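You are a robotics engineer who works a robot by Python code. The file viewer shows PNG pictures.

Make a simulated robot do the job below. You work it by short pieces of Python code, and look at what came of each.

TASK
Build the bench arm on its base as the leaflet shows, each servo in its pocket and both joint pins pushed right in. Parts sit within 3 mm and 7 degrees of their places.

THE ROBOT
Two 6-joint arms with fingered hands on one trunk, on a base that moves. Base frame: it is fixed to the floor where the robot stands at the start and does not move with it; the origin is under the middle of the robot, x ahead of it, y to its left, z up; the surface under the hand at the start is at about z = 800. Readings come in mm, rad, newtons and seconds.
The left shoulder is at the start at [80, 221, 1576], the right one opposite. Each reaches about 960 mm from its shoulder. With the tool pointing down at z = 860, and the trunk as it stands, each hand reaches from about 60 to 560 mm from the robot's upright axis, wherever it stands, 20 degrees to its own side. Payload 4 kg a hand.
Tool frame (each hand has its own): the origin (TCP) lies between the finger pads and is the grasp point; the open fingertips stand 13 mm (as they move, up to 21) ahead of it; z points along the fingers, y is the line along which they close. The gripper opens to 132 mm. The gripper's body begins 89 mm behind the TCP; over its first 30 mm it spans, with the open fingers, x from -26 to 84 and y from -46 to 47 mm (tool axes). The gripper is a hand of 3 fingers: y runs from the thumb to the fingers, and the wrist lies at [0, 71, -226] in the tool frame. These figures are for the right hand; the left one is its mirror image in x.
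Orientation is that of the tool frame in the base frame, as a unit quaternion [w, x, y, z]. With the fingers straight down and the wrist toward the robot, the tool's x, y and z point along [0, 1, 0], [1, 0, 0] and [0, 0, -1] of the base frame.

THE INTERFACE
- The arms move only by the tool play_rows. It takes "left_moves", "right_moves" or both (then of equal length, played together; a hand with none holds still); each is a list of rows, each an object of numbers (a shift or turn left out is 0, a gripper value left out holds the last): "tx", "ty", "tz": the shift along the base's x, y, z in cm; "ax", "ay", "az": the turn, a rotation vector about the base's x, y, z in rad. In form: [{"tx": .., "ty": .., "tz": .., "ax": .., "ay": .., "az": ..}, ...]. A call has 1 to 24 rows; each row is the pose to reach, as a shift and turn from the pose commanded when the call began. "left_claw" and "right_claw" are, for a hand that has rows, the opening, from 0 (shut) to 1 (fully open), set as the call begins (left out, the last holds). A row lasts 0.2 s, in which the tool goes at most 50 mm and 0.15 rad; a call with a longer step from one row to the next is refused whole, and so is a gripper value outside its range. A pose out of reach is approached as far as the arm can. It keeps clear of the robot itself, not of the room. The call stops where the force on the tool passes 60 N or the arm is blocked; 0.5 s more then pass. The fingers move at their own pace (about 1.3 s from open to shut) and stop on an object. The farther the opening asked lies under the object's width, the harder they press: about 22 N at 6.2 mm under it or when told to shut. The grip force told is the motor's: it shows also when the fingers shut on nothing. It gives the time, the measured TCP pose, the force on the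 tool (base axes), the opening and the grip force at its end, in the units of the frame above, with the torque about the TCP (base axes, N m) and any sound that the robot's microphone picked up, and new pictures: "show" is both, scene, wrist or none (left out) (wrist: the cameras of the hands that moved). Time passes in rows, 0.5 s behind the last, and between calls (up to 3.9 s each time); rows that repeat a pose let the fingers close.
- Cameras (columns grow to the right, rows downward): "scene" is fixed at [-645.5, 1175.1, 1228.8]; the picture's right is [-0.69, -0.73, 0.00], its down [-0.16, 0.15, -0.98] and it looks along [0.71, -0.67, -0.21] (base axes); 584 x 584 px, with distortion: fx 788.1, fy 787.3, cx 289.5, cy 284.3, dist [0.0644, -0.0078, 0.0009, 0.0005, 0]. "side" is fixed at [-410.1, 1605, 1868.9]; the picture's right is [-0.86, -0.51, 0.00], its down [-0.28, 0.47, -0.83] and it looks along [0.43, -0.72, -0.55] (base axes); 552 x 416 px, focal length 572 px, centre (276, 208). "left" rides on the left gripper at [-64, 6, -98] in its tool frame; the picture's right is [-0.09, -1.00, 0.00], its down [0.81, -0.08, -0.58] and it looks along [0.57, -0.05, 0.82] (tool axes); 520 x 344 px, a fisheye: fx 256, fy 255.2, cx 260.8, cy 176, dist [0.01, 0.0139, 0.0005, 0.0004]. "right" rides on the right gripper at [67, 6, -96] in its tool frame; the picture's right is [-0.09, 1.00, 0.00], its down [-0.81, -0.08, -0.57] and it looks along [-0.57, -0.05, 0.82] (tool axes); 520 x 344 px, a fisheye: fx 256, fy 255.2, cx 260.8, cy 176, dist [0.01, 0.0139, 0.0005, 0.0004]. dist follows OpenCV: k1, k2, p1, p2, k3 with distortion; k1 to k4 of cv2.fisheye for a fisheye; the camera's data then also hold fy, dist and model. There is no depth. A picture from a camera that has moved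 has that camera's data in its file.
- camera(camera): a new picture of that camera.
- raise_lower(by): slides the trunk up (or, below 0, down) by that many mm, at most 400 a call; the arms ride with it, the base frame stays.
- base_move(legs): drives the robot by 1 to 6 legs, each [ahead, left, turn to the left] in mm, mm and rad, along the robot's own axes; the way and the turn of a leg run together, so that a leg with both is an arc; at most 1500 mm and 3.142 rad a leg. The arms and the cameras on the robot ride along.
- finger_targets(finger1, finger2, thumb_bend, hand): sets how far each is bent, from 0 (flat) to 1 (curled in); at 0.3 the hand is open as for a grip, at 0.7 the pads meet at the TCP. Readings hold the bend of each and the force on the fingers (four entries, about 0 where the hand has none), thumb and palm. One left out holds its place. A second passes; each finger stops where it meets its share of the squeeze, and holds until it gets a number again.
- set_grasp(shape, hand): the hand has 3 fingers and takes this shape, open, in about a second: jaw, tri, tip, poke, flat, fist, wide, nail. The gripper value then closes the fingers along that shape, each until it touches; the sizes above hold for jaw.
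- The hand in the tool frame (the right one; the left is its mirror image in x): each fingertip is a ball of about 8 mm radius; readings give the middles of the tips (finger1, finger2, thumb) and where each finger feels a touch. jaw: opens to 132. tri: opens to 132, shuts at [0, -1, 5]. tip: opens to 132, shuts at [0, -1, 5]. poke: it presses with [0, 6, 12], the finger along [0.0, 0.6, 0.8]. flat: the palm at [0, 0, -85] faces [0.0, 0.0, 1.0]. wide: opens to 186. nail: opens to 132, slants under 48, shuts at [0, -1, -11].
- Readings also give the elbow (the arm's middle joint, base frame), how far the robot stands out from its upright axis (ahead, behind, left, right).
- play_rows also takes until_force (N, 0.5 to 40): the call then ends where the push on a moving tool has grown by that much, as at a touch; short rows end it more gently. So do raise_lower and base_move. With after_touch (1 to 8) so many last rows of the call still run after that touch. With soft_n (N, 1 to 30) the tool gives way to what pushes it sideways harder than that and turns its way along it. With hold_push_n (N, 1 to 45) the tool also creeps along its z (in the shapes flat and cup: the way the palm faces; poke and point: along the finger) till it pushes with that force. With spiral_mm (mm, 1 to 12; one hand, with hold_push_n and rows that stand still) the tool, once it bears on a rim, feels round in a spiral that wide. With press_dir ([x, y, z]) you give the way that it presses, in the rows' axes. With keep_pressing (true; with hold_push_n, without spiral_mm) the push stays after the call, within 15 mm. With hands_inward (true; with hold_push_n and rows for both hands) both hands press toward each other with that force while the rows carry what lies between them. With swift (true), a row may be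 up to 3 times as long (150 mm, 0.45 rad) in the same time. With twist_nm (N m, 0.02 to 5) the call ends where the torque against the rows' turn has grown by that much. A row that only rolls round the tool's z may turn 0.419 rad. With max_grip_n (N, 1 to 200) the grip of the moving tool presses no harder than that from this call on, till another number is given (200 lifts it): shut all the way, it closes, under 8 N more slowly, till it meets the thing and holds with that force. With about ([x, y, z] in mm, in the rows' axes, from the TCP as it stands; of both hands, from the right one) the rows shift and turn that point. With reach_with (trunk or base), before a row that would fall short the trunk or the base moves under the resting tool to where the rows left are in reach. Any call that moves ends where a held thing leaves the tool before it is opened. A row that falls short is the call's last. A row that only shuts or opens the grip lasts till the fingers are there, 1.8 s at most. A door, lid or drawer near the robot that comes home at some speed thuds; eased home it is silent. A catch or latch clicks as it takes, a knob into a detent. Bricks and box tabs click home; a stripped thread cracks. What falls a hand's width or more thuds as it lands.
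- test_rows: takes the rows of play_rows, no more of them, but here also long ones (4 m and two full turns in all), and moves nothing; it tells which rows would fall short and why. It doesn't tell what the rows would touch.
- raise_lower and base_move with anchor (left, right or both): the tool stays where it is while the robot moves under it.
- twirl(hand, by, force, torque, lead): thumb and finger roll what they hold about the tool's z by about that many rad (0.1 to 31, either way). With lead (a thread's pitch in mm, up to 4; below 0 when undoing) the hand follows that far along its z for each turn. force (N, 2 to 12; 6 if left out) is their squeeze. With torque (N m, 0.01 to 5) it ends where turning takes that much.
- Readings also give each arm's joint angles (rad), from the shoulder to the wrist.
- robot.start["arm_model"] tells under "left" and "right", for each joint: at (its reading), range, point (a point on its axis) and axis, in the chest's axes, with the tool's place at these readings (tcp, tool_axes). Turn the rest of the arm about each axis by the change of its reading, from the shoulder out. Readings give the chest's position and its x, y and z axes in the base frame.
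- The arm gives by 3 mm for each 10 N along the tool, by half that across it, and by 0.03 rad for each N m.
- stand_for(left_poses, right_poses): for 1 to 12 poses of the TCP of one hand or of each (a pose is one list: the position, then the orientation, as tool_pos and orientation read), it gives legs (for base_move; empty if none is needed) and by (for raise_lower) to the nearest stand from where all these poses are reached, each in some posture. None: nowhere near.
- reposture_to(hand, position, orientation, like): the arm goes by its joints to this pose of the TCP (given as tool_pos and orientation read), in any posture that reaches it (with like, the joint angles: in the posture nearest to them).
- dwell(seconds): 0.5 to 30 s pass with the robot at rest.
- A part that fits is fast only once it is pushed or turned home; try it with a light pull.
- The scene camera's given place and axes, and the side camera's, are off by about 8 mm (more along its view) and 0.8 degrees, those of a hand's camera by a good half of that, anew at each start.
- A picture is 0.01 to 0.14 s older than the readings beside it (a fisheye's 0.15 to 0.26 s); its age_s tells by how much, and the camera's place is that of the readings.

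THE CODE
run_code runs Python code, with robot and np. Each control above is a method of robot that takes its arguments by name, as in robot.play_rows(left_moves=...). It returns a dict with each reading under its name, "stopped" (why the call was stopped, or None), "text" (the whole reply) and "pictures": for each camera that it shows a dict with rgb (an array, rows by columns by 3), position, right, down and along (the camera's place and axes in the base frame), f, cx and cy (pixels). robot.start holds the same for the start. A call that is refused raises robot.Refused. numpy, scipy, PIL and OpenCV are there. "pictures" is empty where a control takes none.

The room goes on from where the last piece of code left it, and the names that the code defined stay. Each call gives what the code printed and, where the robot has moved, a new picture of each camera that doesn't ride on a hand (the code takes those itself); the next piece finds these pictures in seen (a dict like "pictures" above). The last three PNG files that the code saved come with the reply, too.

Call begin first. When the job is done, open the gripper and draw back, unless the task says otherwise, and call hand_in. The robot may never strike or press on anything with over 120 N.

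Request:
begin()

```text
The code runs in /workdir/runs/start0.
time: 0.0
left_tool_pos: [441.8, 592.8, 986.9]
left_orientation: [0.0, 0.707, 0.707, -0.001]
left_wrist_force: [0.3, -0.7, 0.3]
left_wrist_torque: [0.0, -0.01, 0.02]
left_gripper_width: 132.0
left_gripper_force: 0.0
left_shape: jaw
left_bend: [0.3, 0.3, 0.3]
left_finger forces: [0.1, 0.0, 0.0, 0.0, 0.1, 0.1]
left_fingertips: [[-11.8, 74.1, 5.7], [12.0, 74.1, 4.7], [0.4, -75.1, 3.7]]
left_joint angles: [0.712, 0.555, 0.0, 0.942, -0.483, -2.012, -0.805]
left_elbow: [254.6, 373.0, 1275.0]
right_tool_pos: [567.3, 13.5, 986.8]
right_orientation: [0.0, 0.707, 0.707, -0.002]
right_wrist_force: [-1.0, -0.5, 0.2]
right_wrist_torque: [0.01, -0.03, 0.01]
right_gripper_width: 131.9
right_gripper_force: 0.1
right_shape: jaw
right_bend: [0.3, 0.3, 0.3]
right_finger forces: [0.0, 0.0, 0.0, 0.0, 0.0, 0.1]
right_fingertips: [[11.9, 74.2, 5.0], [-12.5, 73.6, 5.5], [0.0, -75.0, 3.4]]
right_joint angles: [-0.398, 0.71, 0.0, 0.67, 0.281, -2.021, 0.436]
right_elbow: [334.3, -118.8, 1314.0]
trunk travel left (down, up): [-828.0, 12.0]
robot x, y, heading: [-2.7, 1.0, -0.0]
stands out: [703.0, 290.0, 650.0, 312.0]
chest position: [5.1, 3.5, 1575.6]
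chest axes: [[1.0, 0.0, -0.003], [0.0, 1.0, -0.0017], [0.003, 0.0017, 1.0]]
at 0 s; pictures: scene, side
```

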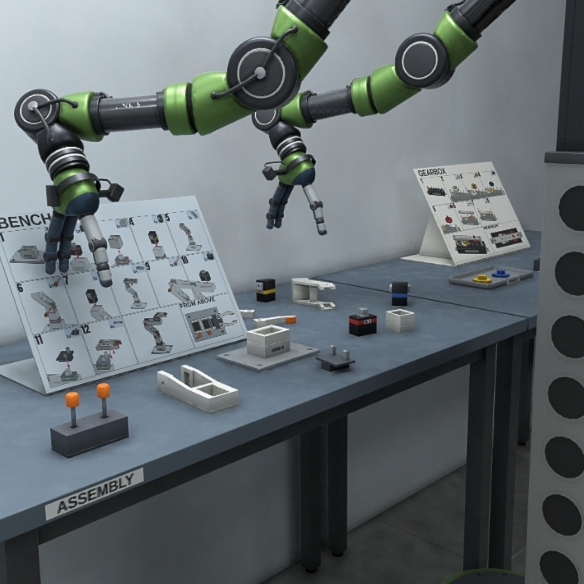

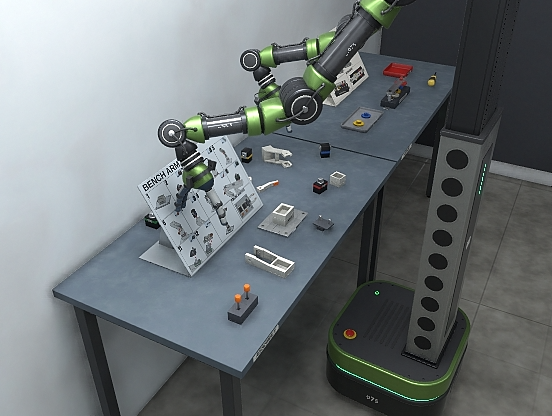

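```python
from PIL import Image
import cv2, json
print(robot.start.keys())
print(robot.start['arm_model'])
for c in ['left','right','scene']:
    r=robot.camera(camera=c)
    p=r['pictures'][c]
    print({k:v for k,v in p.items() if k!='rgb'})
    im=Image.fromarray(p['rgb']); im=im.resize((im.width*2,im.height*2),Image.LANCZOS); im.save(f'{c}.png')
```

```text
dict_keys(['stopped', 'text', 'time', 'left_tool_pos', 'left_orientation', 'left_wrist_force', 'left_wrist_torque', 'left_gripper_width', 'left_gripper_force', 'left_shape', 'left_bend', 'left_finger forces', 'left_fingertips', 'left_joint angles', 'left_elbow', 'right_tool_pos', 'right_orientation', 'right_wrist_force', 'right_wrist_torque', 'right_gripper_width', 'right_gripper_force', 'right_shape', 'right_bend', 'right_finger forces', 'right_fingertips', 'right_joint angles', 'right_elbow', 'trunk travel left (down, up)', 'robot x, y, heading', 'stands out', 'chest position', 'chest axes', 'pictures', 'arm_model'])
{'left': {'at': [0.71244, 0.55414, 0.0, 0.943, -0.48258, -2.01236, -0.80512], 'range': [[-1.8675, 1.8675], [-1.15192, 2.16421], [0.0, 0.0], [0.03491, 2.56563], [-2.86234, 2.86234], [-2.00713, 2.00713], [-3.00197, 3.00197]], 'point': [[74.9, 218.0, 104.3], [75.3, 218.2, 0.7], [120.3, 257.1, -94.7], [249.9, 368.8, -297.4], [330.5, 438.4, -342.9], [506.1, 590.1, -359.2], [461.4, 590.2, -413.1]], 'axis': [[-0.003, -0.0017, 1.0], [0.6537, -0.7567, 0.0007], [0.0, 0.0, 0.0], [0.6537, -0.7567, 0.0007], [-0.7549, -0.6521, 0.0701], [0.5546, -0.6918, -0.4624], [0.6391, -0.0017, 0.7692]], 'slides': [False, False, False, False, False, False, False], 'tcp': [436.5, 590.6, -585.2], 'tool_axes': [[-0.0001, 1.0, 0.0023], [1.0, 0.0001, 0.0049], [0.0049, 0.0023, -1.0]]}, 'right': {'at': [-0.39846, 0.70983, 0.0, 0.66986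, 0.2803, -2.02039, 0.43651], 'range': [[-1.8675, 1.8675], [-1.15192, 2.16421], [0.0, 0.0], [0.03491, 2.56563], [-2.86234, 2.86234], [-2.00713, 2.00713], [-3.00197, 3.00197]], 'point': [[74.9, -223.6, 103.6], [75.3, -223.5, 0.0], [143.1, -194.9, -85.1], [327.8, -117.0, -258.7], [420.4, -78.0, -316.4], [631.0, 10.6, -359.8], [586.2, 10.7, -413.7]], 'axis': [[0.003, 0.0017, -1.0], [0.388, -0.9217, -0.0004], [0.0, 0.0, 0.0], [0.388, -0.9217, -0.0004], [0.9055, 0.3812, -0.1865], [0.3253, -0.9056, -0.2722], [-0.6391, 0.0016, -0.7691]], 'slides': [False, False, False, False, False, False, False], 'tcp': [561.3, 11.1, -585.8], 'tool_axes': [[-0.0001, 1.0, 0.0022], [1.0, 0.0001, 0.0048], [0.0048, 0.0022, -1.0]]}}
{'position': array([ 447.5,  531.3, 1083.2]), 'right': array([-0.9957, -0.0932,  0.0011]), 'down': array([-0.0758,  0.8157,  0.5734]), 'along': array([-0.0543,  0.5708, -0.8193]), 'f': 256.0, 'cx': 260.8, 'cy': 176.0, 'fy': 255.2, 'dist': array([0.01  , 0.0139, 0.0005, 0.0004]), 'model': 'fisheye', 'age_s': 0.18}
{'position': array([ 575.1,   80.8, 1081.9]), 'right': array([ 0.9958, -0.0916, -0.0016]), 'down': array([-0.074 , -0.8141,  0.576 ]), 'along': array([-0.0541, -0.5735, -0.8175]), 'f': 256.0, 'cx': 260.8, 'cy': 176.0, 'fy': 255.2, 'dist': array([0.01  , 0.0139, 0.0005, 0.0004]), 'model': 'fisheye', 'age_s': 0.206}
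{'position': array([-645.5, 1175.1, 1228.8]), 'right': array([-0.6859, -0.7277,  0.    ]), 'down': array([-0.1557,  0.1467, -0.9769]), 'along': array([ 0.7109, -0.67  , -0.2139]), 'f': 788.1, 'cx': 289.5, 'cy': 284.3, 'fy': 787.3, 'dist': array([ 0.0644, -0.0078,  0.0009,  0.0005,  0.    ]), 'model': 'radial', 'age_s': 0.039}
at 0 s; pictures: left.png, right.png, scene.png
```

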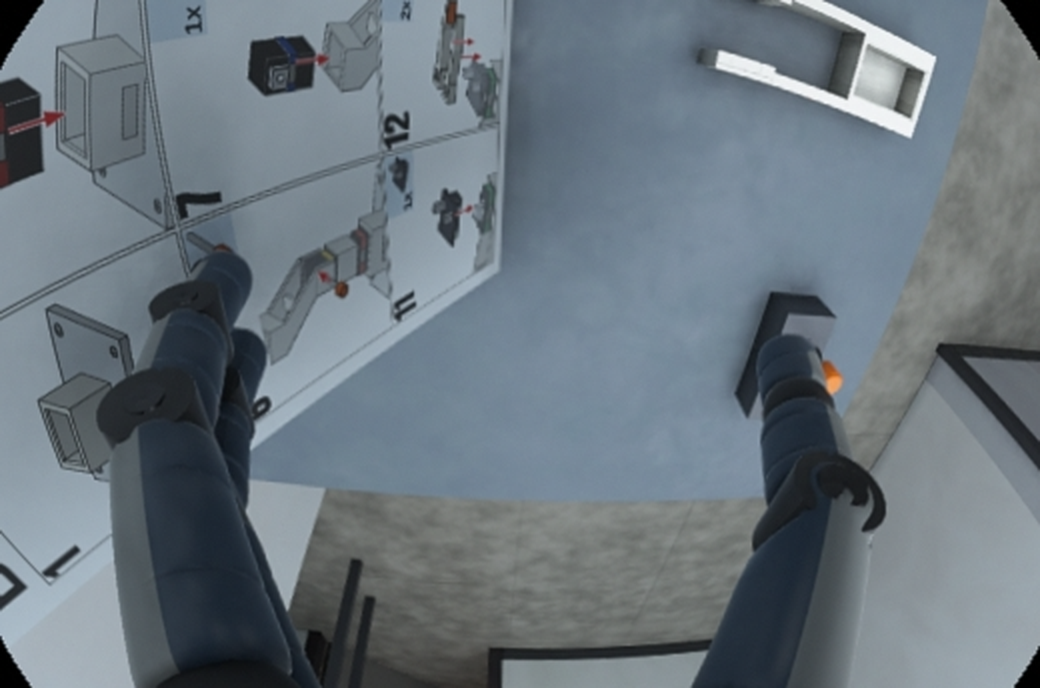

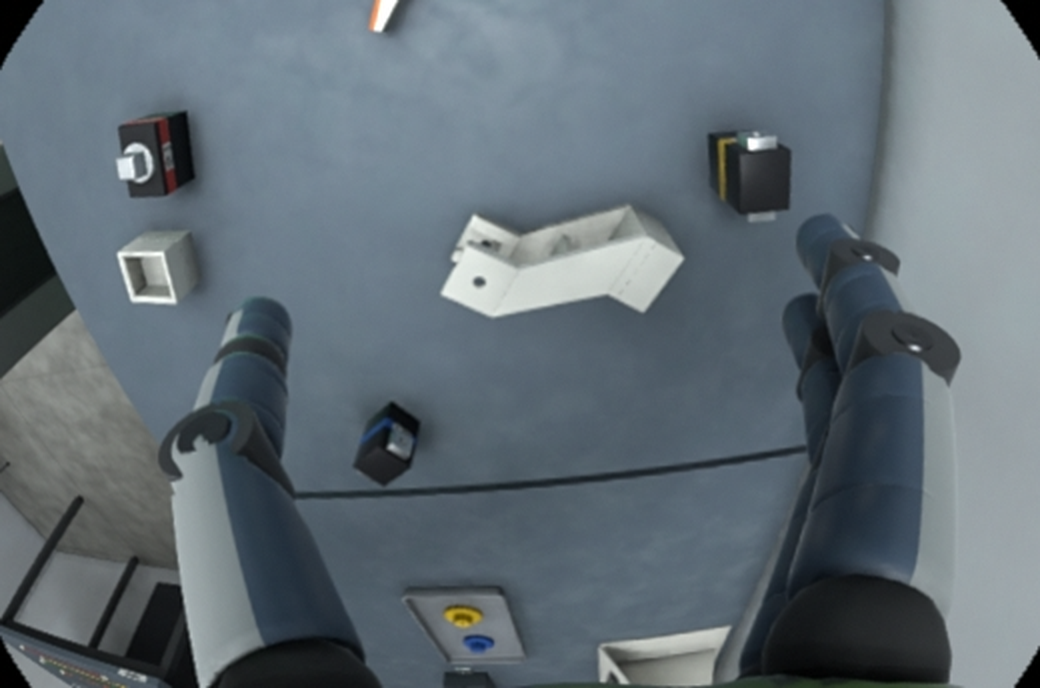

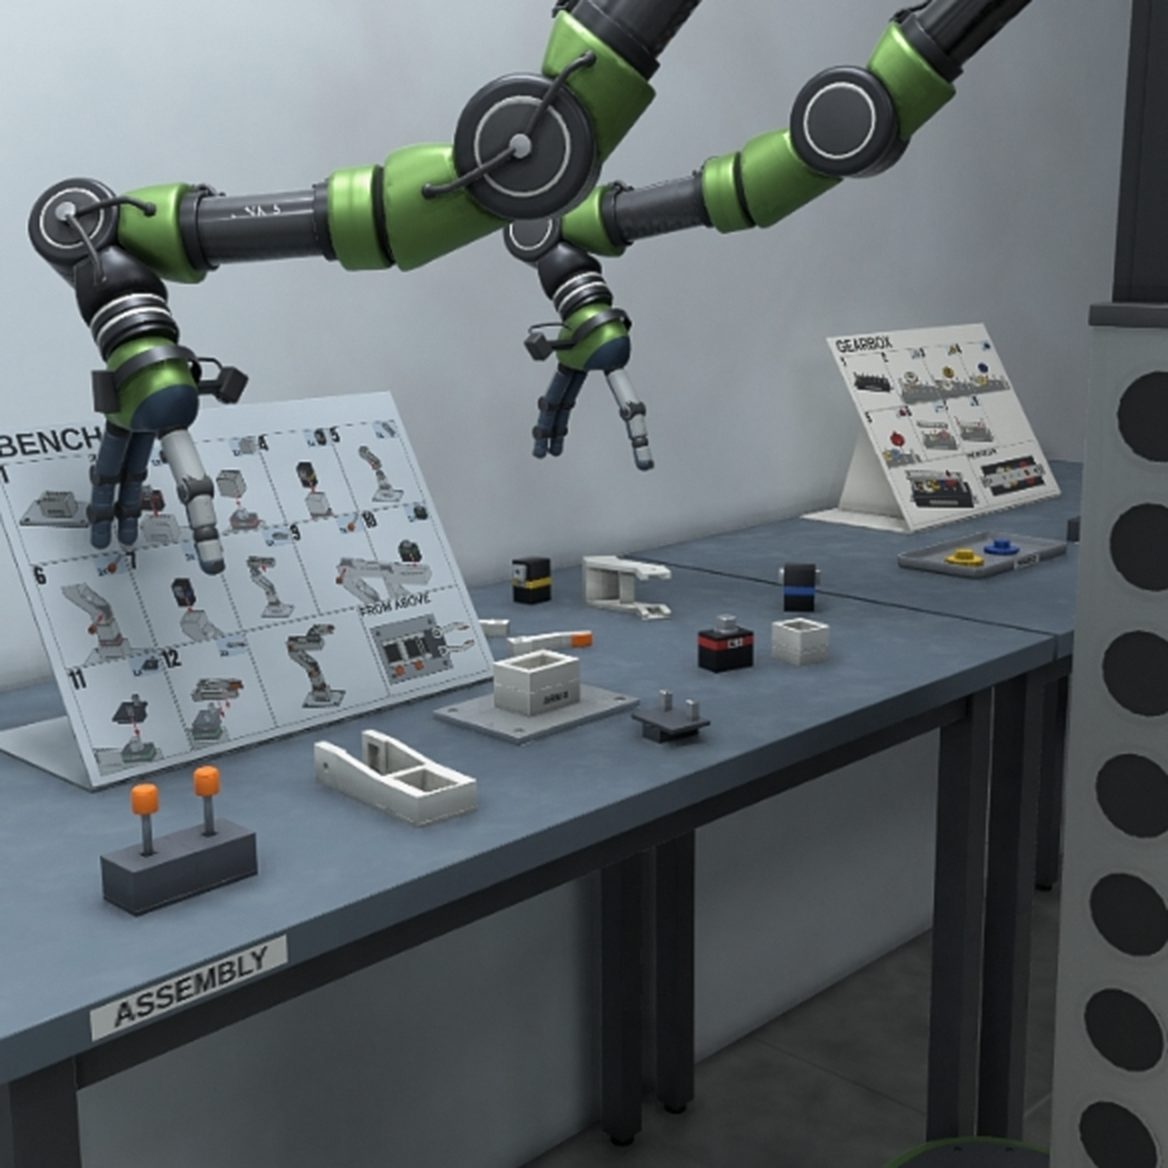

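```python
import time
src = r'''
import numpy as np, cv2
from PIL import Image, ImageDraw
from scipy.spatial.transform import Rotation as Rot
np.set_printoptions(precision=2, suppress=True, linewidth=150)
def q2R(q): return Rot.from_quat([q[1],q[2],q[3],q[0]]).as_matrix()
def R2q(R):
    q=Rot.from_matrix(R).as_quat(); return [float(q[3]),float(q[0]),float(q[1]),float(q[2])]
def unit(v): v=np.array(v,float); return v/np.linalg.norm(v)
def camR(p):
    M=np.array([p['right'],p['down'],p['along']],float).T
    U,_,Vt=np.linalg.svd(M); return U@Vt
def Kmat(p): return np.array([[p['f'],0,p['cx']],[0,p.get('fy',p['f']),p['cy']],[0,0,1.]])
def rays(p,uv):
    uv=np.array(uv,float).reshape(-1,1,2); K=Kmat(p)
    if p.get('model')=='fisheye':
        x=(uv[:,0,0]-K[0,2])/K[0,0]; y=(uv[:,0,1]-K[1,2])/K[1,1]
        td=np.hypot(x,y); t=td.copy(); k=p['dist']
        for _ in range(20):
            t=td/(1+k[0]*t**2+k[1]*t**4+k[2]*t**6+k[3]*t**8)
        s=np.sin(t)/np.maximum(td,1e-9)
        d=np.stack([x*s,y*s,np.cos(t)],1)
    else:
        n=cv2.undistortPoints(uv,K,np.array(p.get('dist',np.zeros(5)),float))[:,0]
        d=np.c_[n,np.ones(len(n))]; d/=np.linalg.norm(d,axis=1)[:,None]
    return d@camR(p).T
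def proj(p,X):
    X=np.array(X,float).reshape(-1,3); c=(X-np.array(p['position']))@camR(p); K=Kmat(p)
    if p.get('model')=='fisheye':
        r=np.hypot(c[:,0],c[:,1]); t=np.arctan2(r,c[:,2]); k=p['dist']
        td=t*(1+k[0]*t**2+k[1]*t**4+k[2]*t**6+k[3]*t**8); s=td/np.maximum(r,1e-9)
        return np.stack([K[0,0]*c[:,0]*s+K[0,2],K[1,1]*c[:,1]*s+K[1,2]],1)
    return cv2.projectPoints(c,np.zeros(3),np.zeros(3),K,np.array(p.get('dist',np.zeros(5)),float))[0][:,0]
def onz(p,uv,z):
    d=rays(p,uv); o=np.array(p['position'],float); return o+d*((z-o[2])/d[:,2])[:,None]
def onplane(p,uv,P0,n):
    d=rays(p,uv); o=np.array(p['position'],float); return o+d*((np.dot(np.array(P0)-o,n))/(d@n))[:,None]
def tri(obs):
    A=np.zeros((3,3)); b=np.zeros(3)
    for p,uv in obs:
        d=rays(p,uv)[0]; M=np.eye(3)-np.outer(d,d); A+=M; b+=M@np.array(p['position'])
    X=np.linalg.solve(A,b); return X,[float(np.linalg.norm(proj(p,X)[0]-np.array(uv))) for p,uv in obs]
def ortho(p,O,ex,ey,w,h,s):
    # picture of the plane O+u*ex+v*ey, s px per mm
    u,v=np.meshgrid(np.arange(int(w*s))/s,np.arange(int(h*s))/s)
    X=np.array(O,float)+u.reshape(-1,1)*np.array(ex,float)+v.reshape(-1,1)*np.array(ey,float)
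    m=proj(p,X).astype(np.float32).reshape(u.shape+(2,))
    return cv2.remap(p['rgb'],m[...,0],m[...,1],cv2.INTER_CUBIC)
def save(p,name,s=2,box=None):
    a=p['rgb'] if isinstance(p,dict) else p
    im=Image.fromarray(a)
    if box: im=im.crop(box)
    im=im.resize((int(im.width*s),int(im.height*s)),Image.BICUBIC); im.save(name+'.png')
'''
open('lib.py','w').write(src); exec(src)
P0={c:robot.camera(camera=c)['pictures'][c] for c in ['left','right','scene','side']}
S=P0['scene']
for n,uv in dict(holder=(90,440),fore=(200,395),base=(268,357),plate=(335,368),red=(362,332),cup=(400,328),blue=(399,304),upper=(312,304),yellow=(266,300),jaw=(275,326),leafL=(47,394),leafR=(248,338),edge1=(0,520),edge2=(525,318)).items():
    print(n,onz(S,uv,800)[0])
save(P0['side'],'side',2.5)
```

```text
holder [255.78 690.92 800.  ]
fore [291.42 482.33 800.  ]
base [363.21 277.22 800.  ]
plate [238.5  234.95 800.  ]
red [357.19  31.71 800.  ]
cup [324.46 -46.81 800.  ]
blue [ 455.47 -205.63  800.  ]
upper [591.19 -61.07 800.  ]
yellow [692.47 -10.68 800.  ]
jaw [509.11 127.67 800.  ]
leafL [459.1 650.  800. ]
leafR [480.2  224.68 800.  ]
edge1 [134.54 865.16 800.  ]
edge2 [ 195.   -302.27  800.  ]
at 0 s; pictures: side.png
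```

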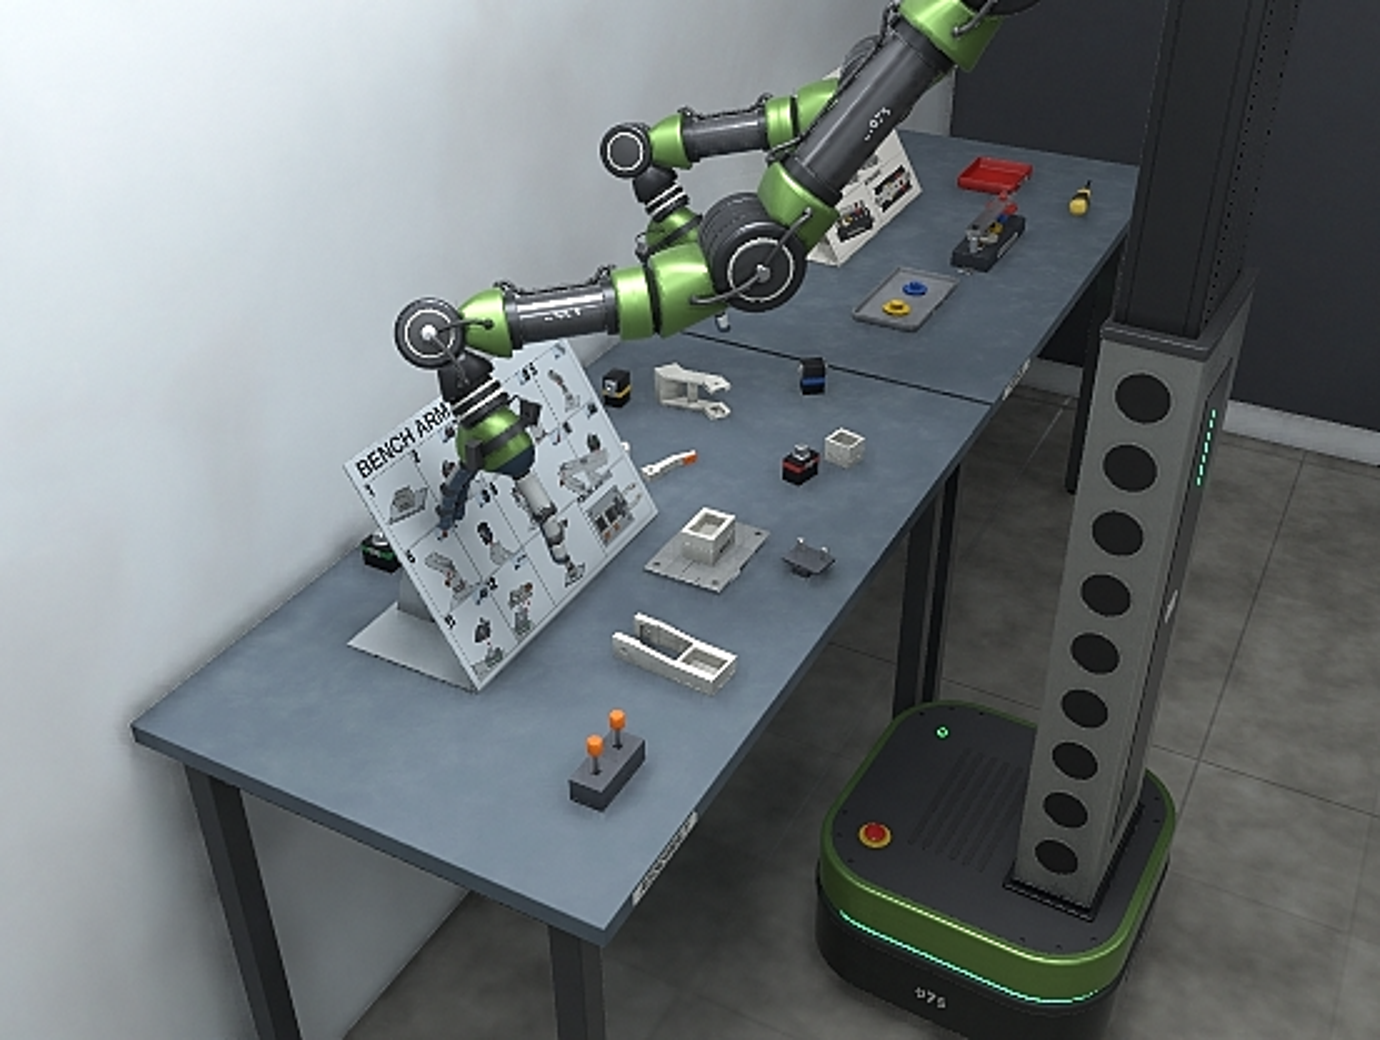

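```python
src2 = r'''
from scipy.optimize import least_squares
AM=robot.start['arm_model']
ST={'r':robot.start}
def upd(r):
    if 'left_tool_pos' in r: ST['r']=r
    return r
def pose(h,r=None):
    r=r or ST['r']; return np.array(r[h+'_tool_pos'],float), q2R(r[h+'_orientation'])
def joints(h): return np.array(ST['r'][h+'_joint angles'],float)
def chest():
    r=ST['r']; return np.array(r['chest position'],float), np.array(r['chest axes'],float).T
def fk(h,q,ch=None,pts=False):
    m=AM[h]; R=np.eye(3); t=np.zeros(3); P=[]
    for i in range(7):
        a=np.array(m['axis'][i]); p=np.array(m['point'][i]); P.append(R@p+t)
        if np.linalg.norm(a)<0.5: continue
        Ri=Rot.from_rotvec(a/np.linalg.norm(a)*(q[i]-m['at'][i])).as_matrix()
        t=R@(p-Ri@p)+t; R=R@Ri
    cp,cR=ch or chest()
    pos=cR@(R@np.array(m['tcp'])+t)+cp; Rt=cR@R@np.array(m['tool_axes']).T
    if pts: return pos,Rt,np.array([cR@p+cp for p in P])
    return pos,Rt
IDX=[0,1,3,4,5,6]
def ik(h,pos,R,q0=None,ch=None,bounded=True):
    q0=np.array(joints(h) if q0 is None else q0,float); rg=np.array(AM[h]['range'])[IDX]
    def f(x):
        q=np.zeros(7); q[IDX]=x; p,Rr=fk(h,q,ch)
        return np.r_[p-pos,200*Rot.from_matrix(Rr@R.T).as_rotvec()]
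    x0=np.clip(q0[IDX],rg[:,0]+1e-3,rg[:,1]-1e-3)
    s=least_squares(f,x0,bounds=(rg[:,0],rg[:,1]) if bounded else (-np.inf,np.inf),max_nfev=60,xtol=1e-5,ftol=1e-6)
    q=np.zeros(7); q[IDX]=s.x
    return q,float(np.linalg.norm(s.fun)),float(np.min(np.minimum(s.x-rg[:,0],rg[:,1]-s.x)))
def ikall(h,pos,R,ch=None,n=14):
    rg=np.array(AM[h]['range']); out=[]; rs=np.random.RandomState(0)
    for k in range(n):
        q0=joints(h) if k==0 else rs.uniform(rg[:,0],rg[:,1])*0.8
        q,e,m=ik(h,pos,R,q0,ch)
        if e<2 and not any(np.abs(q-o[0]).max()<0.05 for o in out): out.append((q,m))
    return out
def Rz(a): return Rot.from_euler('z',a,degrees=True).as_matrix()
def Ry(a): return Rot.from_euler('y',a,degrees=True).as_matrix()
def Rx(a): return Rot.from_euler('x',a,degrees=True).as_matrix()
RD=np.array([[0,1,0],[1,0,0],[0,0,-1.]])
def mkrows(p0,R0,way,step=40,astep=0.12):
    rows=[]; pa,Ra=p0,R0
    for pb,Rb in way:
        pb=np.array(pb,float); rv=Rot.from_matrix(Rb@Ra.T).as_rotvec()
        n=int(max(1,np.ceil(np.linalg.norm(pb-pa)/step),np.ceil(np.linalg.norm(rv)/astep)))
        for i in range(1,n+1):
            rows.append((pa+(pb-pa)*i/n,Rot.from_rotvec(rv*i/n).as_matrix()@Ra))
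        pa,Ra=pb,Rb
    return rows
def torows(p0,R0,ps):
    o=[]
    for p,R in ps:
        d=(p-p0)/10; a=Rot.from_matrix(R@R0.T).as_rotvec()
        o.append(dict(tx=float(d[0]),ty=float(d[1]),tz=float(d[2]),ax=float(a[0]),ay=float(a[1]),az=float(a[2])))
    return o
def status(h,r=None):
    r=r or ST['r']; p,R=pose(h,r)
    print(h,'p',p,'z',R[:,2].round(3),'y',R[:,1].round(3),'F',r[h+'_wrist_force'],'T',r[h+'_wrist_torque'],'w',r[h+'_gripper_width'],'gf',r[h+'_gripper_force'],'q',r[h+'_joint angles'],'stop',r.get('stopped'))
def extra(r):
    keys=('time:','left_','right_','trunk travel','robot x','stands out','chest ')
    for l in r['text'].split('\n'):
        if l.strip() and not l.startswith(keys): print('  >>',l)
def check(h,way,verbose=True):
    p0,R0=pose(h); ps=mkrows(p0,R0,way); q=joints(h); worst=9; we=0
    for p,R in ps:
        q,e,m=ik(h,p,R,q); worst=min(worst,m); we=max(we,e)
    if verbose: print('check',h,'err',round(we,1),'margin',round(worst,2),'q',q)
    return we,worst,q
def go(h,pos=None,R=None,way=None,step=40,astep=0.12,claw=None,quiet=False,**kw):
    p0,R0=pose(h)
    if way is None: way=[(p0 if pos is None else np.array(pos,float),R0 if R is None else R)]
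    ps=mkrows(p0,R0,way,step,astep)
    while ps:
        ch,ps=ps[:24],ps[24:]
        a={h+'_moves':torows(p0,R0,ch)}
        if claw is not None: a[h+'_claw']=float(claw)
        r=upd(robot.play_rows(**a,**kw)); p0,R0=ch[-1]
        if r['stopped']: break
    if not quiet or r['stopped']: status(h); extra(r)
    return r
def rel(h,d=(0,0,0),rv=(0,0,0),n=None,hold=0,claw=None,quiet=False,**kw):
    d=np.array(d,float); rv=np.array(rv,float)
    n=n or int(max(1,np.ceil(np.linalg.norm(d)/30),np.ceil(np.linalg.norm(rv)/0.1)))
    rows=[dict(tx=float(d[0]*i/n/10),ty=float(d[1]*i/n/10),tz=float(d[2]*i/n/10),ax=float(rv[0]*i/n),ay=float(rv[1]*i/n),az=float(rv[2]*i/n)) for i in range(1,n+1)]
    rows+= [rows[-1]]*hold
    a={h+'_moves':rows}
    if claw is not None: a[h+'_claw']=float(claw)
    r=upd(robot.play_rows(**a,**kw))
    if not quiet or r['stopped']: status(h); extra(r)
    return r
PICS=[]
def shot(c,name=None,s=2):
    r=upd(robot.camera(camera=c)); p=r['pictures'][c]
    if c in('left','right'): p['tool']=pose(c)
    p['cam']=c; PICS.append(p); p['id']=len(PICS)-1
    if name: save(p,name,s)
    return p
'''
open('lib2.py','w').write(src2); exec(src2)
for h in ['left','right']:
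    print(fk(h,joints(h)),pose(h))
    print(fk(h,joints(h),pts=True)[2])
Sd=P0['side']
print(tri([(S,(195,196)),(Sd,(226,136))]))
print(tri([(S,(47,394)),(Sd,(191.5,276.5))]))
print(tri([(S,(248,338)),(Sd,(264,206))]))
print(onz(Sd,(152,224),810), onz(Sd,(139,257),800),onz(Sd,(53,290),800),onz(Sd,(241,371),800))
print(robot.camera(camera='left').keys())
```

```text
(array([440.17, 593.23, 988.25]), array([[ 0.,  1.,  0.],
       [ 1., -0.,  0.],
       [ 0.,  0., -1.]])) (array([441.8, 592.8, 986.9]), array([[-0.,  1., -0.],
       [ 1., -0., -0.],
       [-0., -0., -1.]]))
[[  80.31  221.68 1679.3 ]
 [  80.4   221.7  1575.7 ]
 [ 125.2   260.47 1480.15]
 [ 254.37  371.89 1277.02]
 [ 334.86  441.37 1231.15]
 [ 510.47  592.96 1214.03]
 [ 465.6   593.02 1160.27]]
(array([564.7 ,  13.58, 988.28]), array([[-0.,  1.,  0.],
       [ 1.,  0.,  0.],
       [ 0.,  0., -1.]])) (array([567.3,  13.5, 986.8]), array([[-0.,  1., -0.],
       [ 1., -0., -0.],
       [-0., -0., -1.]]))
[[  80.31 -219.92 1679.36]
 [  80.4  -220.   1575.75]
 [ 147.97 -191.57 1490.41]
 [ 332.21 -114.04 1316.16]
 [ 424.67  -75.17 1258.15]
 [ 635.2    13.26 1214.04]
 [ 590.21   13.32 1160.3 ]]
(array([ 548.91,  296.11, 1072.5 ]), [2.287022430909825, 1.3644570728477545])
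(array([432.98, 660.9 , 811.08]), [1.2307609041334233, 0.6285252751914369])
(array([446.04, 251.11, 814.15]), [1.2751599906458926, 0.7122747335053852])
[[703.8  516.52 810.  ]] [[633.03 657.95 800.  ]] [[737.94 892.01 800.  ]] [[129.69 861.65 800.  ]]
dict_keys(['stopped', 'text', 'taken', 'pictures'])
at 0 s; pictures: none, as the robot has not moved
```

```python
L=P0['left']
print(tri([(S,(47,394)),(Sd,(191.5,276.5)),(L,(249.5,134.5))]))
print(onz(L,[(249.5,134.5),(256,0)],800))
# camera in tool frame
for h in ['left','right']:
    p,R=pose(h); print(h,R.T@(P0[h]['position']-p), R.T@camR(P0[h]))
CAM={h:(pose(h)[1].T@(P0[h]['position']-pose(h)[0]), pose(h)[1].T@camR(P0[h])) for h in ['left','right']}
def tool_for_cam(h,cpos,along,down_hint):
    z=unit(along); y=unit(np.array(down_hint,float)-np.dot(down_hint,z)*z); x=np.cross(y,z)
    Rc=np.array([x,y,z]).T; R=Rc@CAM[h][1].T
    return np.array(cpos,float)-R@CAM[h][0],R
n=unit([-0.9,0,0.42])
for dh in [(0,0,-1),(0,0,1),(0,1,0),(0,-1,0)]:
    p,R=tool_for_cam('left',np.array([510,450,930])+n*230,-n,dh)
    print(dh,p,R[:,2],[(q.round(2),round(m,2)) for q,m in ikall('left',p,R)])
```

```text
(array([442.13, 658.87, 808.04]), [0.9502497809405211, 2.37538016829369, 6.571599166771018])
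[[448.27 668.05 800.  ]
 [454.01 510.9  800.  ]]
left [-61.64   5.56 -96.22] [[-0.09  0.81  0.57]
 [-1.   -0.08 -0.05]
 [ 0.   -0.57  0.82]]
right [ 67.03   7.53 -95.31] [[-0.09 -0.82 -0.57]
 [ 1.   -0.08 -0.05]
 [-0.   -0.57  0.82]]
(0, 0, -1) [407.12 450.16 983.11] [ 0.98 -0.    0.17] [(array([ 1.24,  0.14,  0.  ,  0.69,  1.37, -1.89, -0.95]), 0.12), (array([ 1.24,  0.14,  0.  ,  0.68, -1.77,  1.89,  2.2 ]), 0.12)]
(0, 0, 1) [403.21 449.84 974.74] [ 0.5   0.   -0.87] [(array([ 0.66, -0.32,  0.  ,  1.89, -0.37, -0.74, -1.96]), 0.68), (array([ 0.66, -0.32,  0.  ,  1.89,  2.77,  0.74,  1.18]), 0.09)]
(0, 1, 0) [405.23 445.38 979.07] [ 0.74 -0.57 -0.35] [(array([ 1.08,  0.06,  0.  ,  1.39,  0.49, -1.65, -1.65]), 0.35), (array([ 1.08,  0.06,  0.  ,  1.39, -2.65,  1.65,  1.49]), 0.22)]
(0, -1, 0) [405.1  454.62 978.78] [ 0.74  0.57 -0.35] [(array([ 0.72, -0.37,  0.  ,  1.37,  2.79, -0.93, -0.04]), 0.08)]
at 0 s; pictures: none, as the robot has not moved
```

```python
p,R=tool_for_cam('left',np.array([510,450,930])+n*250,-n,(0,0,1))
p0,R0=pose('left')
way=[(np.array([370,560,1000.]),R0),(p,R)]
check('left',way)
go('left',way=way)
A=shot('left'); save(np.ascontiguousarray(A['rgb'][::-1,::-1]),'a',2.5)
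```

```text
check left err 30.5 margin 0.0 q [ 0.7  -0.36  0.    1.94 -0.32 -0.73 -2.03]
left p [439.4 592.8 985.3] z [-0. -0. -1.] y [ 1. -0. -0.] F [0.6, 0.7, -0.3] T [0.0, -0.03, -0.03] w 132.0 gf 0.0 q [0.716, 0.545, 0.0, 0.956, -0.485, -2.016, -0.812] stop None
  >> left hand out of reach, approached as far as the arm can: row 1 (row 1: joint 5 at its end (1 is at the shoulder); short by 24.0 mm and 0.0 rad)
  >> left joints allow a turn about the tool's z of: [2.094, 0.0]
at 1 s; pictures: scene, side, a.png
```

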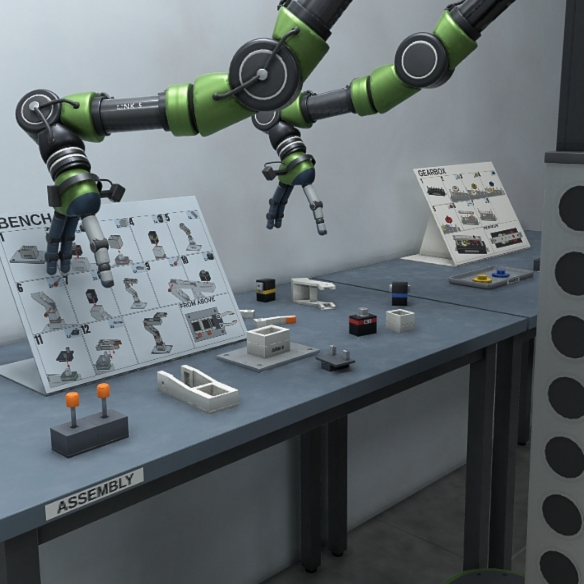

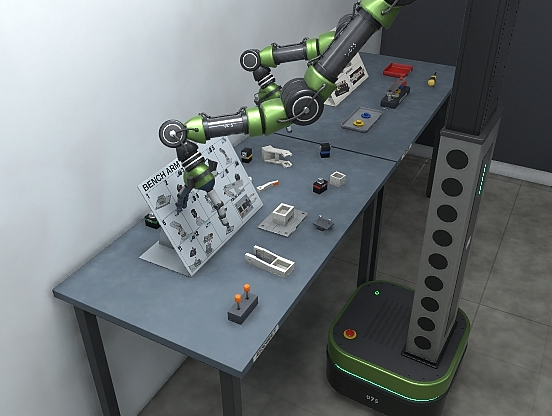

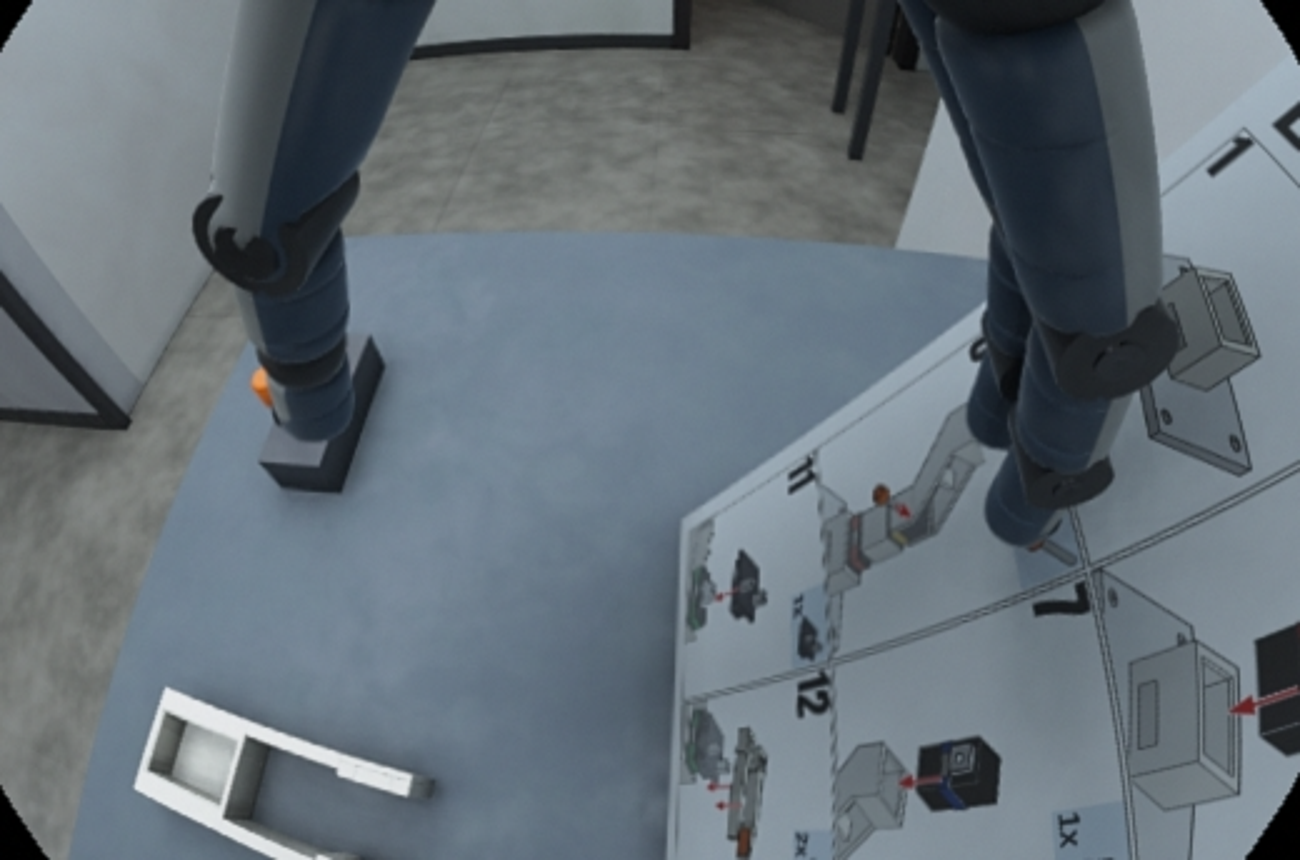

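```python
p0,R0=pose('left')
for mid in [(np.array([415,580,975.]),Rz(-30)@R0),(np.array([420,560,980.]),Rz(-45)@R0)]:
    way=[mid,(p,R)]
    check('left',way)
    print(robot.test_rows(left_moves=torows(p0,R0,mkrows(p0,R0,way)))['text'])
```

```text
check left err 0.0 margin 0.03 q [ 0.7  -0.36  0.    1.94 -0.32 -0.73 -2.03]
every row is in reach
left fingertips at the last pose, as now bent (base frame): [[370.0, 376.0, 971.0], [391.0, 374.0, 983.0], [392.0, 524.0, 984.0]]
check left err 0.0 margin 0.03 q [ 0.7  -0.36  0.    1.94 -0.32 -0.73 -2.03]
every row is in reach
left fingertips at the last pose, as now bent (base frame): [[370.0, 376.0, 971.0], [391.0, 374.0, 983.0], [392.0, 524.0, 984.0]]
at 1 s; pictures: scene, side
```

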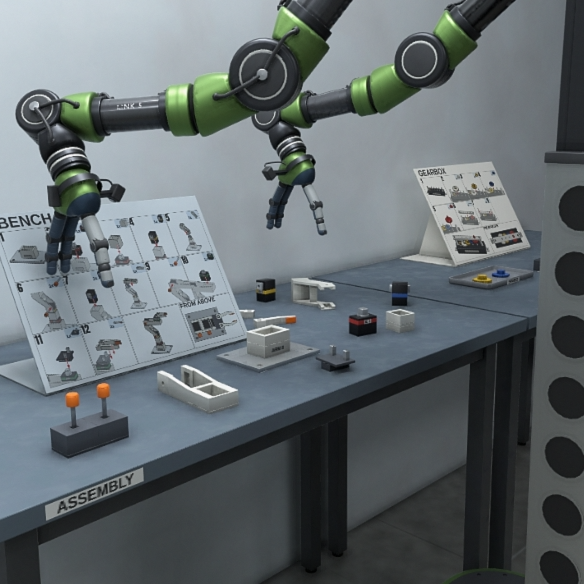

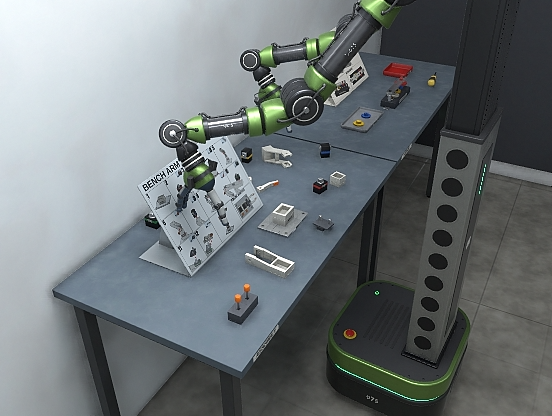

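```python
def go(h,pos=None,R=None,way=None,step=40,astep=0.12,claw=None,quiet=False,force=False,**kw):
    p0,R0=pose(h)
    if way is None: way=[(p0 if pos is None else np.array(pos,float),R0 if R is None else R)]
    if not force:
        e,m,q=check(h,way,False)
        if e>3: raise RuntimeError(f'path not reachable by model: err {e:.1f} margin {m:.2f} q {q}')
    ps=mkrows(p0,R0,way,step,astep)
    while ps:
        ch,ps=ps[:24],ps[24:]
        a={h+'_moves':torows(p0,R0,ch)}
        if claw is not None: a[h+'_claw']=float(claw)
        r=upd(robot.play_rows(**a,**kw)); p0,R0=ch[-1]
        if r['stopped'] or 'out of reach' in r['text']:
            status(h); extra(r)
            if 'until_force' not in kw: raise RuntimeError('stopped')
            return r
    if not quiet: status(h); extra(r)
    return r
go('left',way=[(np.array([415,580,975.]),Rz(-30)@R0),(p,R)])
A=shot('left'); save(np.ascontiguousarray(A['rgb'][::-1,::-1]),'a',2.5)
```

```text
left p [385.6 448.3 984.2] z [ 0.5  -0.   -0.87] y [-0.08 -1.   -0.04] F [0.4, 0.7, -0.6] T [-0.01, -0.01, 0.01] w 132.0 gf 0.1 q [0.709, -0.368, 0.0, 1.951, -0.302, -0.742, -2.046] stop None
  >> left joints allow a turn about the tool's z of: [0.349, -2.094]
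at 5 s; pictures: scene, side, a.png
```

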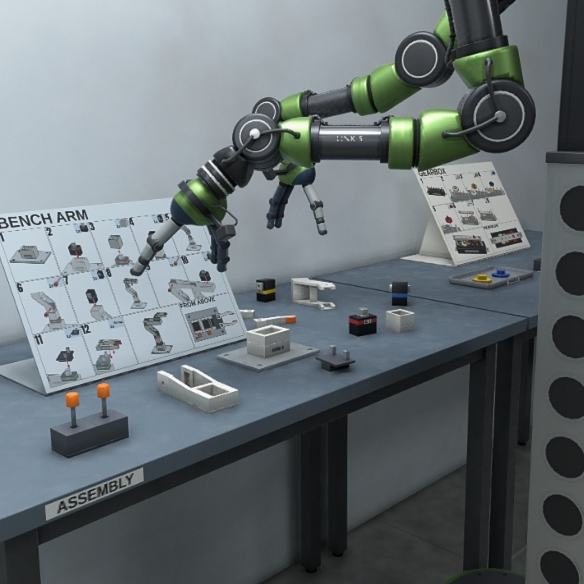

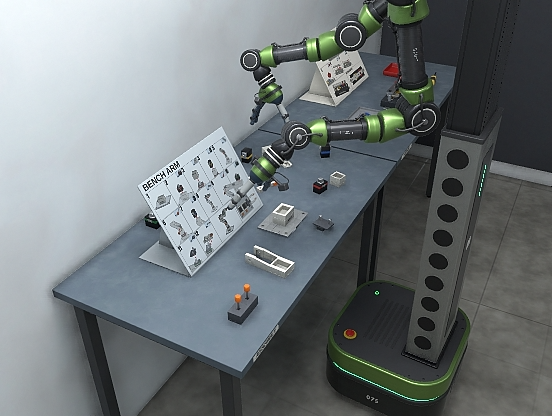

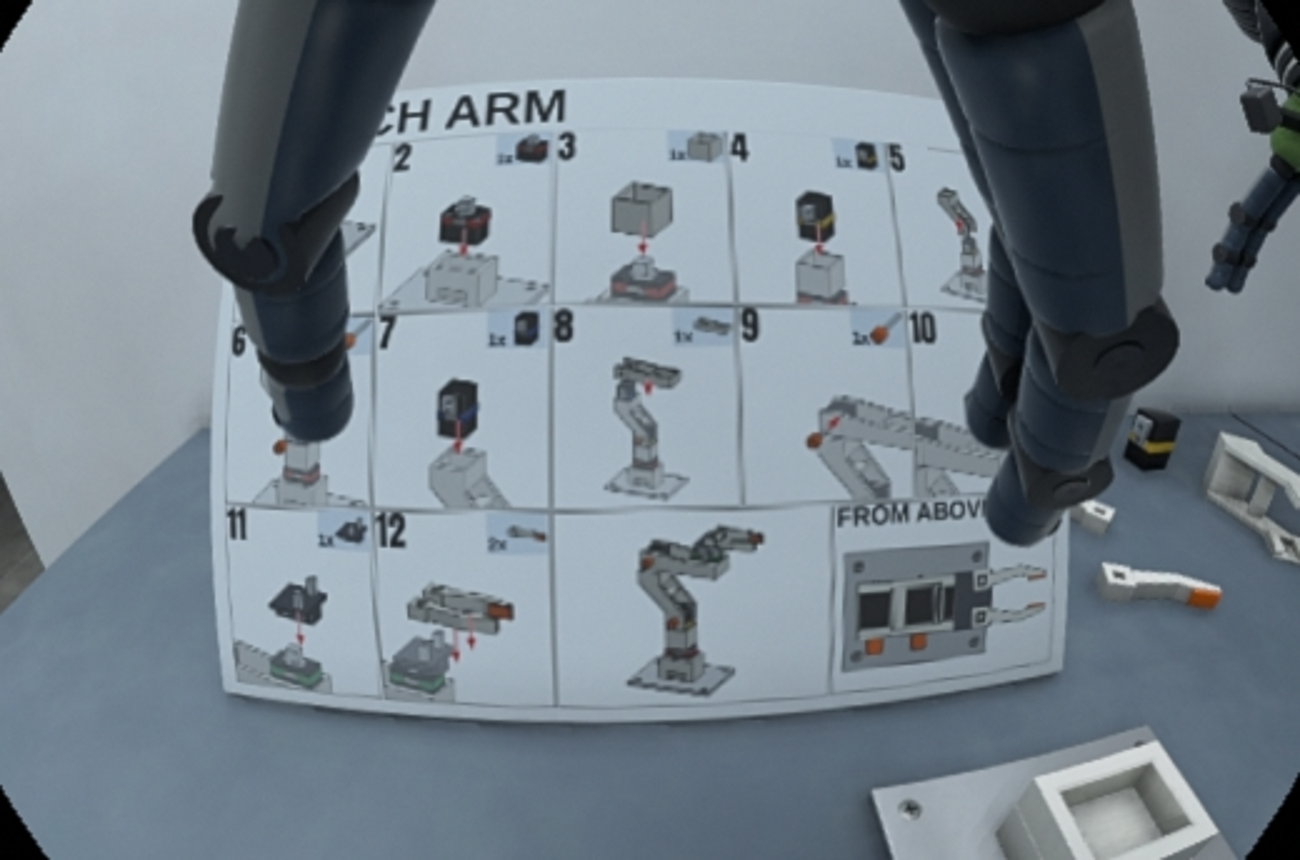

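```python
def unr(uv,s=2.5): return (519-((uv[0]+.5)/s-.5), 343-((uv[1]+.5)/s-.5))
def uns(uv,s=2): return ((uv[0]+.5)/s-.5,(uv[1]+.5)/s-.5)
a=tri([(A,unr((375,313))),(L,uns((177,231)))]);print(a)
b=tri([(A,unr((375,508))),(L,uns((385,153)))]);print(b)
c=tri([(A,unr((222,692))),(L,uns((499,269)))]);print(c)
print(onz(A,[unr((222,692)),unr((1062,675))],802))
```

```text
(array([540.23, 575.94, 967.03]), [3.8572174034080486, 7.742886744969501])
(array([497.19, 572.52, 891.76]), [4.377824091625309, 6.257509234298737])
(array([449.73, 661.62, 807.51]), [1.9568231823784612, 2.126542511999473])
[[454.26 663.69 802.  ]
 [468.11 232.18 802.  ]]
at 5 s; pictures: none, as the robot has not moved
```

```python
LO=np.array([452,663,802.]); Lx=unit([14,-431,0]); Lup=unit([0.455,0.015,0.89]); Ln=np.cross(Lx,Lup); Ln=unit(Ln); print(Ln)
def leafpose(u,v,d=155):
    return tool_for_cam('left',LO+Lx*u+Lup*v+Ln*d,-Ln,(0,0,1))
LV={}
def leafshot(u,v,d=155):
    p,R=leafpose(u,v,d); go('left',p,R,quiet=True); robot.dwell(seconds=0.5)
    a=shot('left'); LV[(u,v)]=a; return a
def leafim(a,u,v,w=130,h=110,s=6):
    return ortho(a,LO+Lx*(u-w/2)+Lup*(v+h/2),Lx,-Lup,w,h,s)
for u in [45,130,215,300,385]:
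    for v in [230,140,70]:
        p,R=leafpose(u,v); q,e,m=ik('left',p,R); print(u,v,p,round(e,1),round(m,2))
```

```text
[-0.89 -0.03  0.46]
45 230 [ 519.84  620.07 1021.19] 0.0 0.86
45 140 [478.88 618.72 941.06] 0.0 0.85
45 70 [447.02 617.67 878.74] 0.0 0.85
130 230 [ 522.6   535.12 1021.19] 0.0 0.94
130 140 [481.64 533.76 941.06] 0.0 1.07
130 70 [449.78 532.71 878.74] 0.0 1.13
215 230 [ 525.36  450.16 1021.19] 0.0 0.81
215 140 [484.4  448.81 941.06] 0.0 0.96
215 70 [452.54 447.76 878.74] 0.0 1.01
300 230 [ 528.12  365.2  1021.19] 0.0 0.74
300 140 [487.16 363.85 941.06] 0.0 0.89
300 70 [455.3  362.8  878.74] 0.0 0.94
385 230 [ 530.88  280.25 1021.19] 0.0 0.69
385 140 [489.92 278.9  941.06] 0.0 0.85
385 70 [458.06 277.85 878.74] 0.0 0.92
at 5 s; pictures: none, as the robot has not moved
```

```python
ims=[]
for u in [75,215,360]:
    a=leafshot(u,225,170); ims.append(leafim(a,u,225,180,115,7)); status('left')
for i,m in enumerate(ims): Image.fromarray(m).save(f'a{i}.png')
```

```text
left p [ 503.8  590.7 1023.9] z [ 0.47  0.02 -0.88] y [-0.05 -1.   -0.05] F [0.3, 1.1, 0.4] T [0.01, 0.01, 0.02] w 132.0 gf 0.0 q [0.756, 0.122, 0.0, 1.599, -0.269, -0.885, -2.131] stop None
left p [ 509.   448.2 1023.9] z [ 0.47  0.01 -0.89] y [-0.05 -1.   -0.04] F [-0.5, -0.4, 0.3] T [-0.03, 0.0, 0.01] w 132.0 gf 0.0 q [0.447, -0.077, 0.0, 1.824, -0.511, -1.035, -1.799] stop None
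left p [ 516.  306. 1024.] z [ 0.47  0.01 -0.88] y [-0.05 -1.   -0.04] F [0.0, -0.3, 0.8] T [0.0, -0.01, -0.04] w 132.0 gf 0.0 q [0.03, -0.155, 0.0, 1.899, -0.737, -1.272, -1.426] stop None
at 11 s; pictures: scene, side, a0.png, a1.png, a2.png
```

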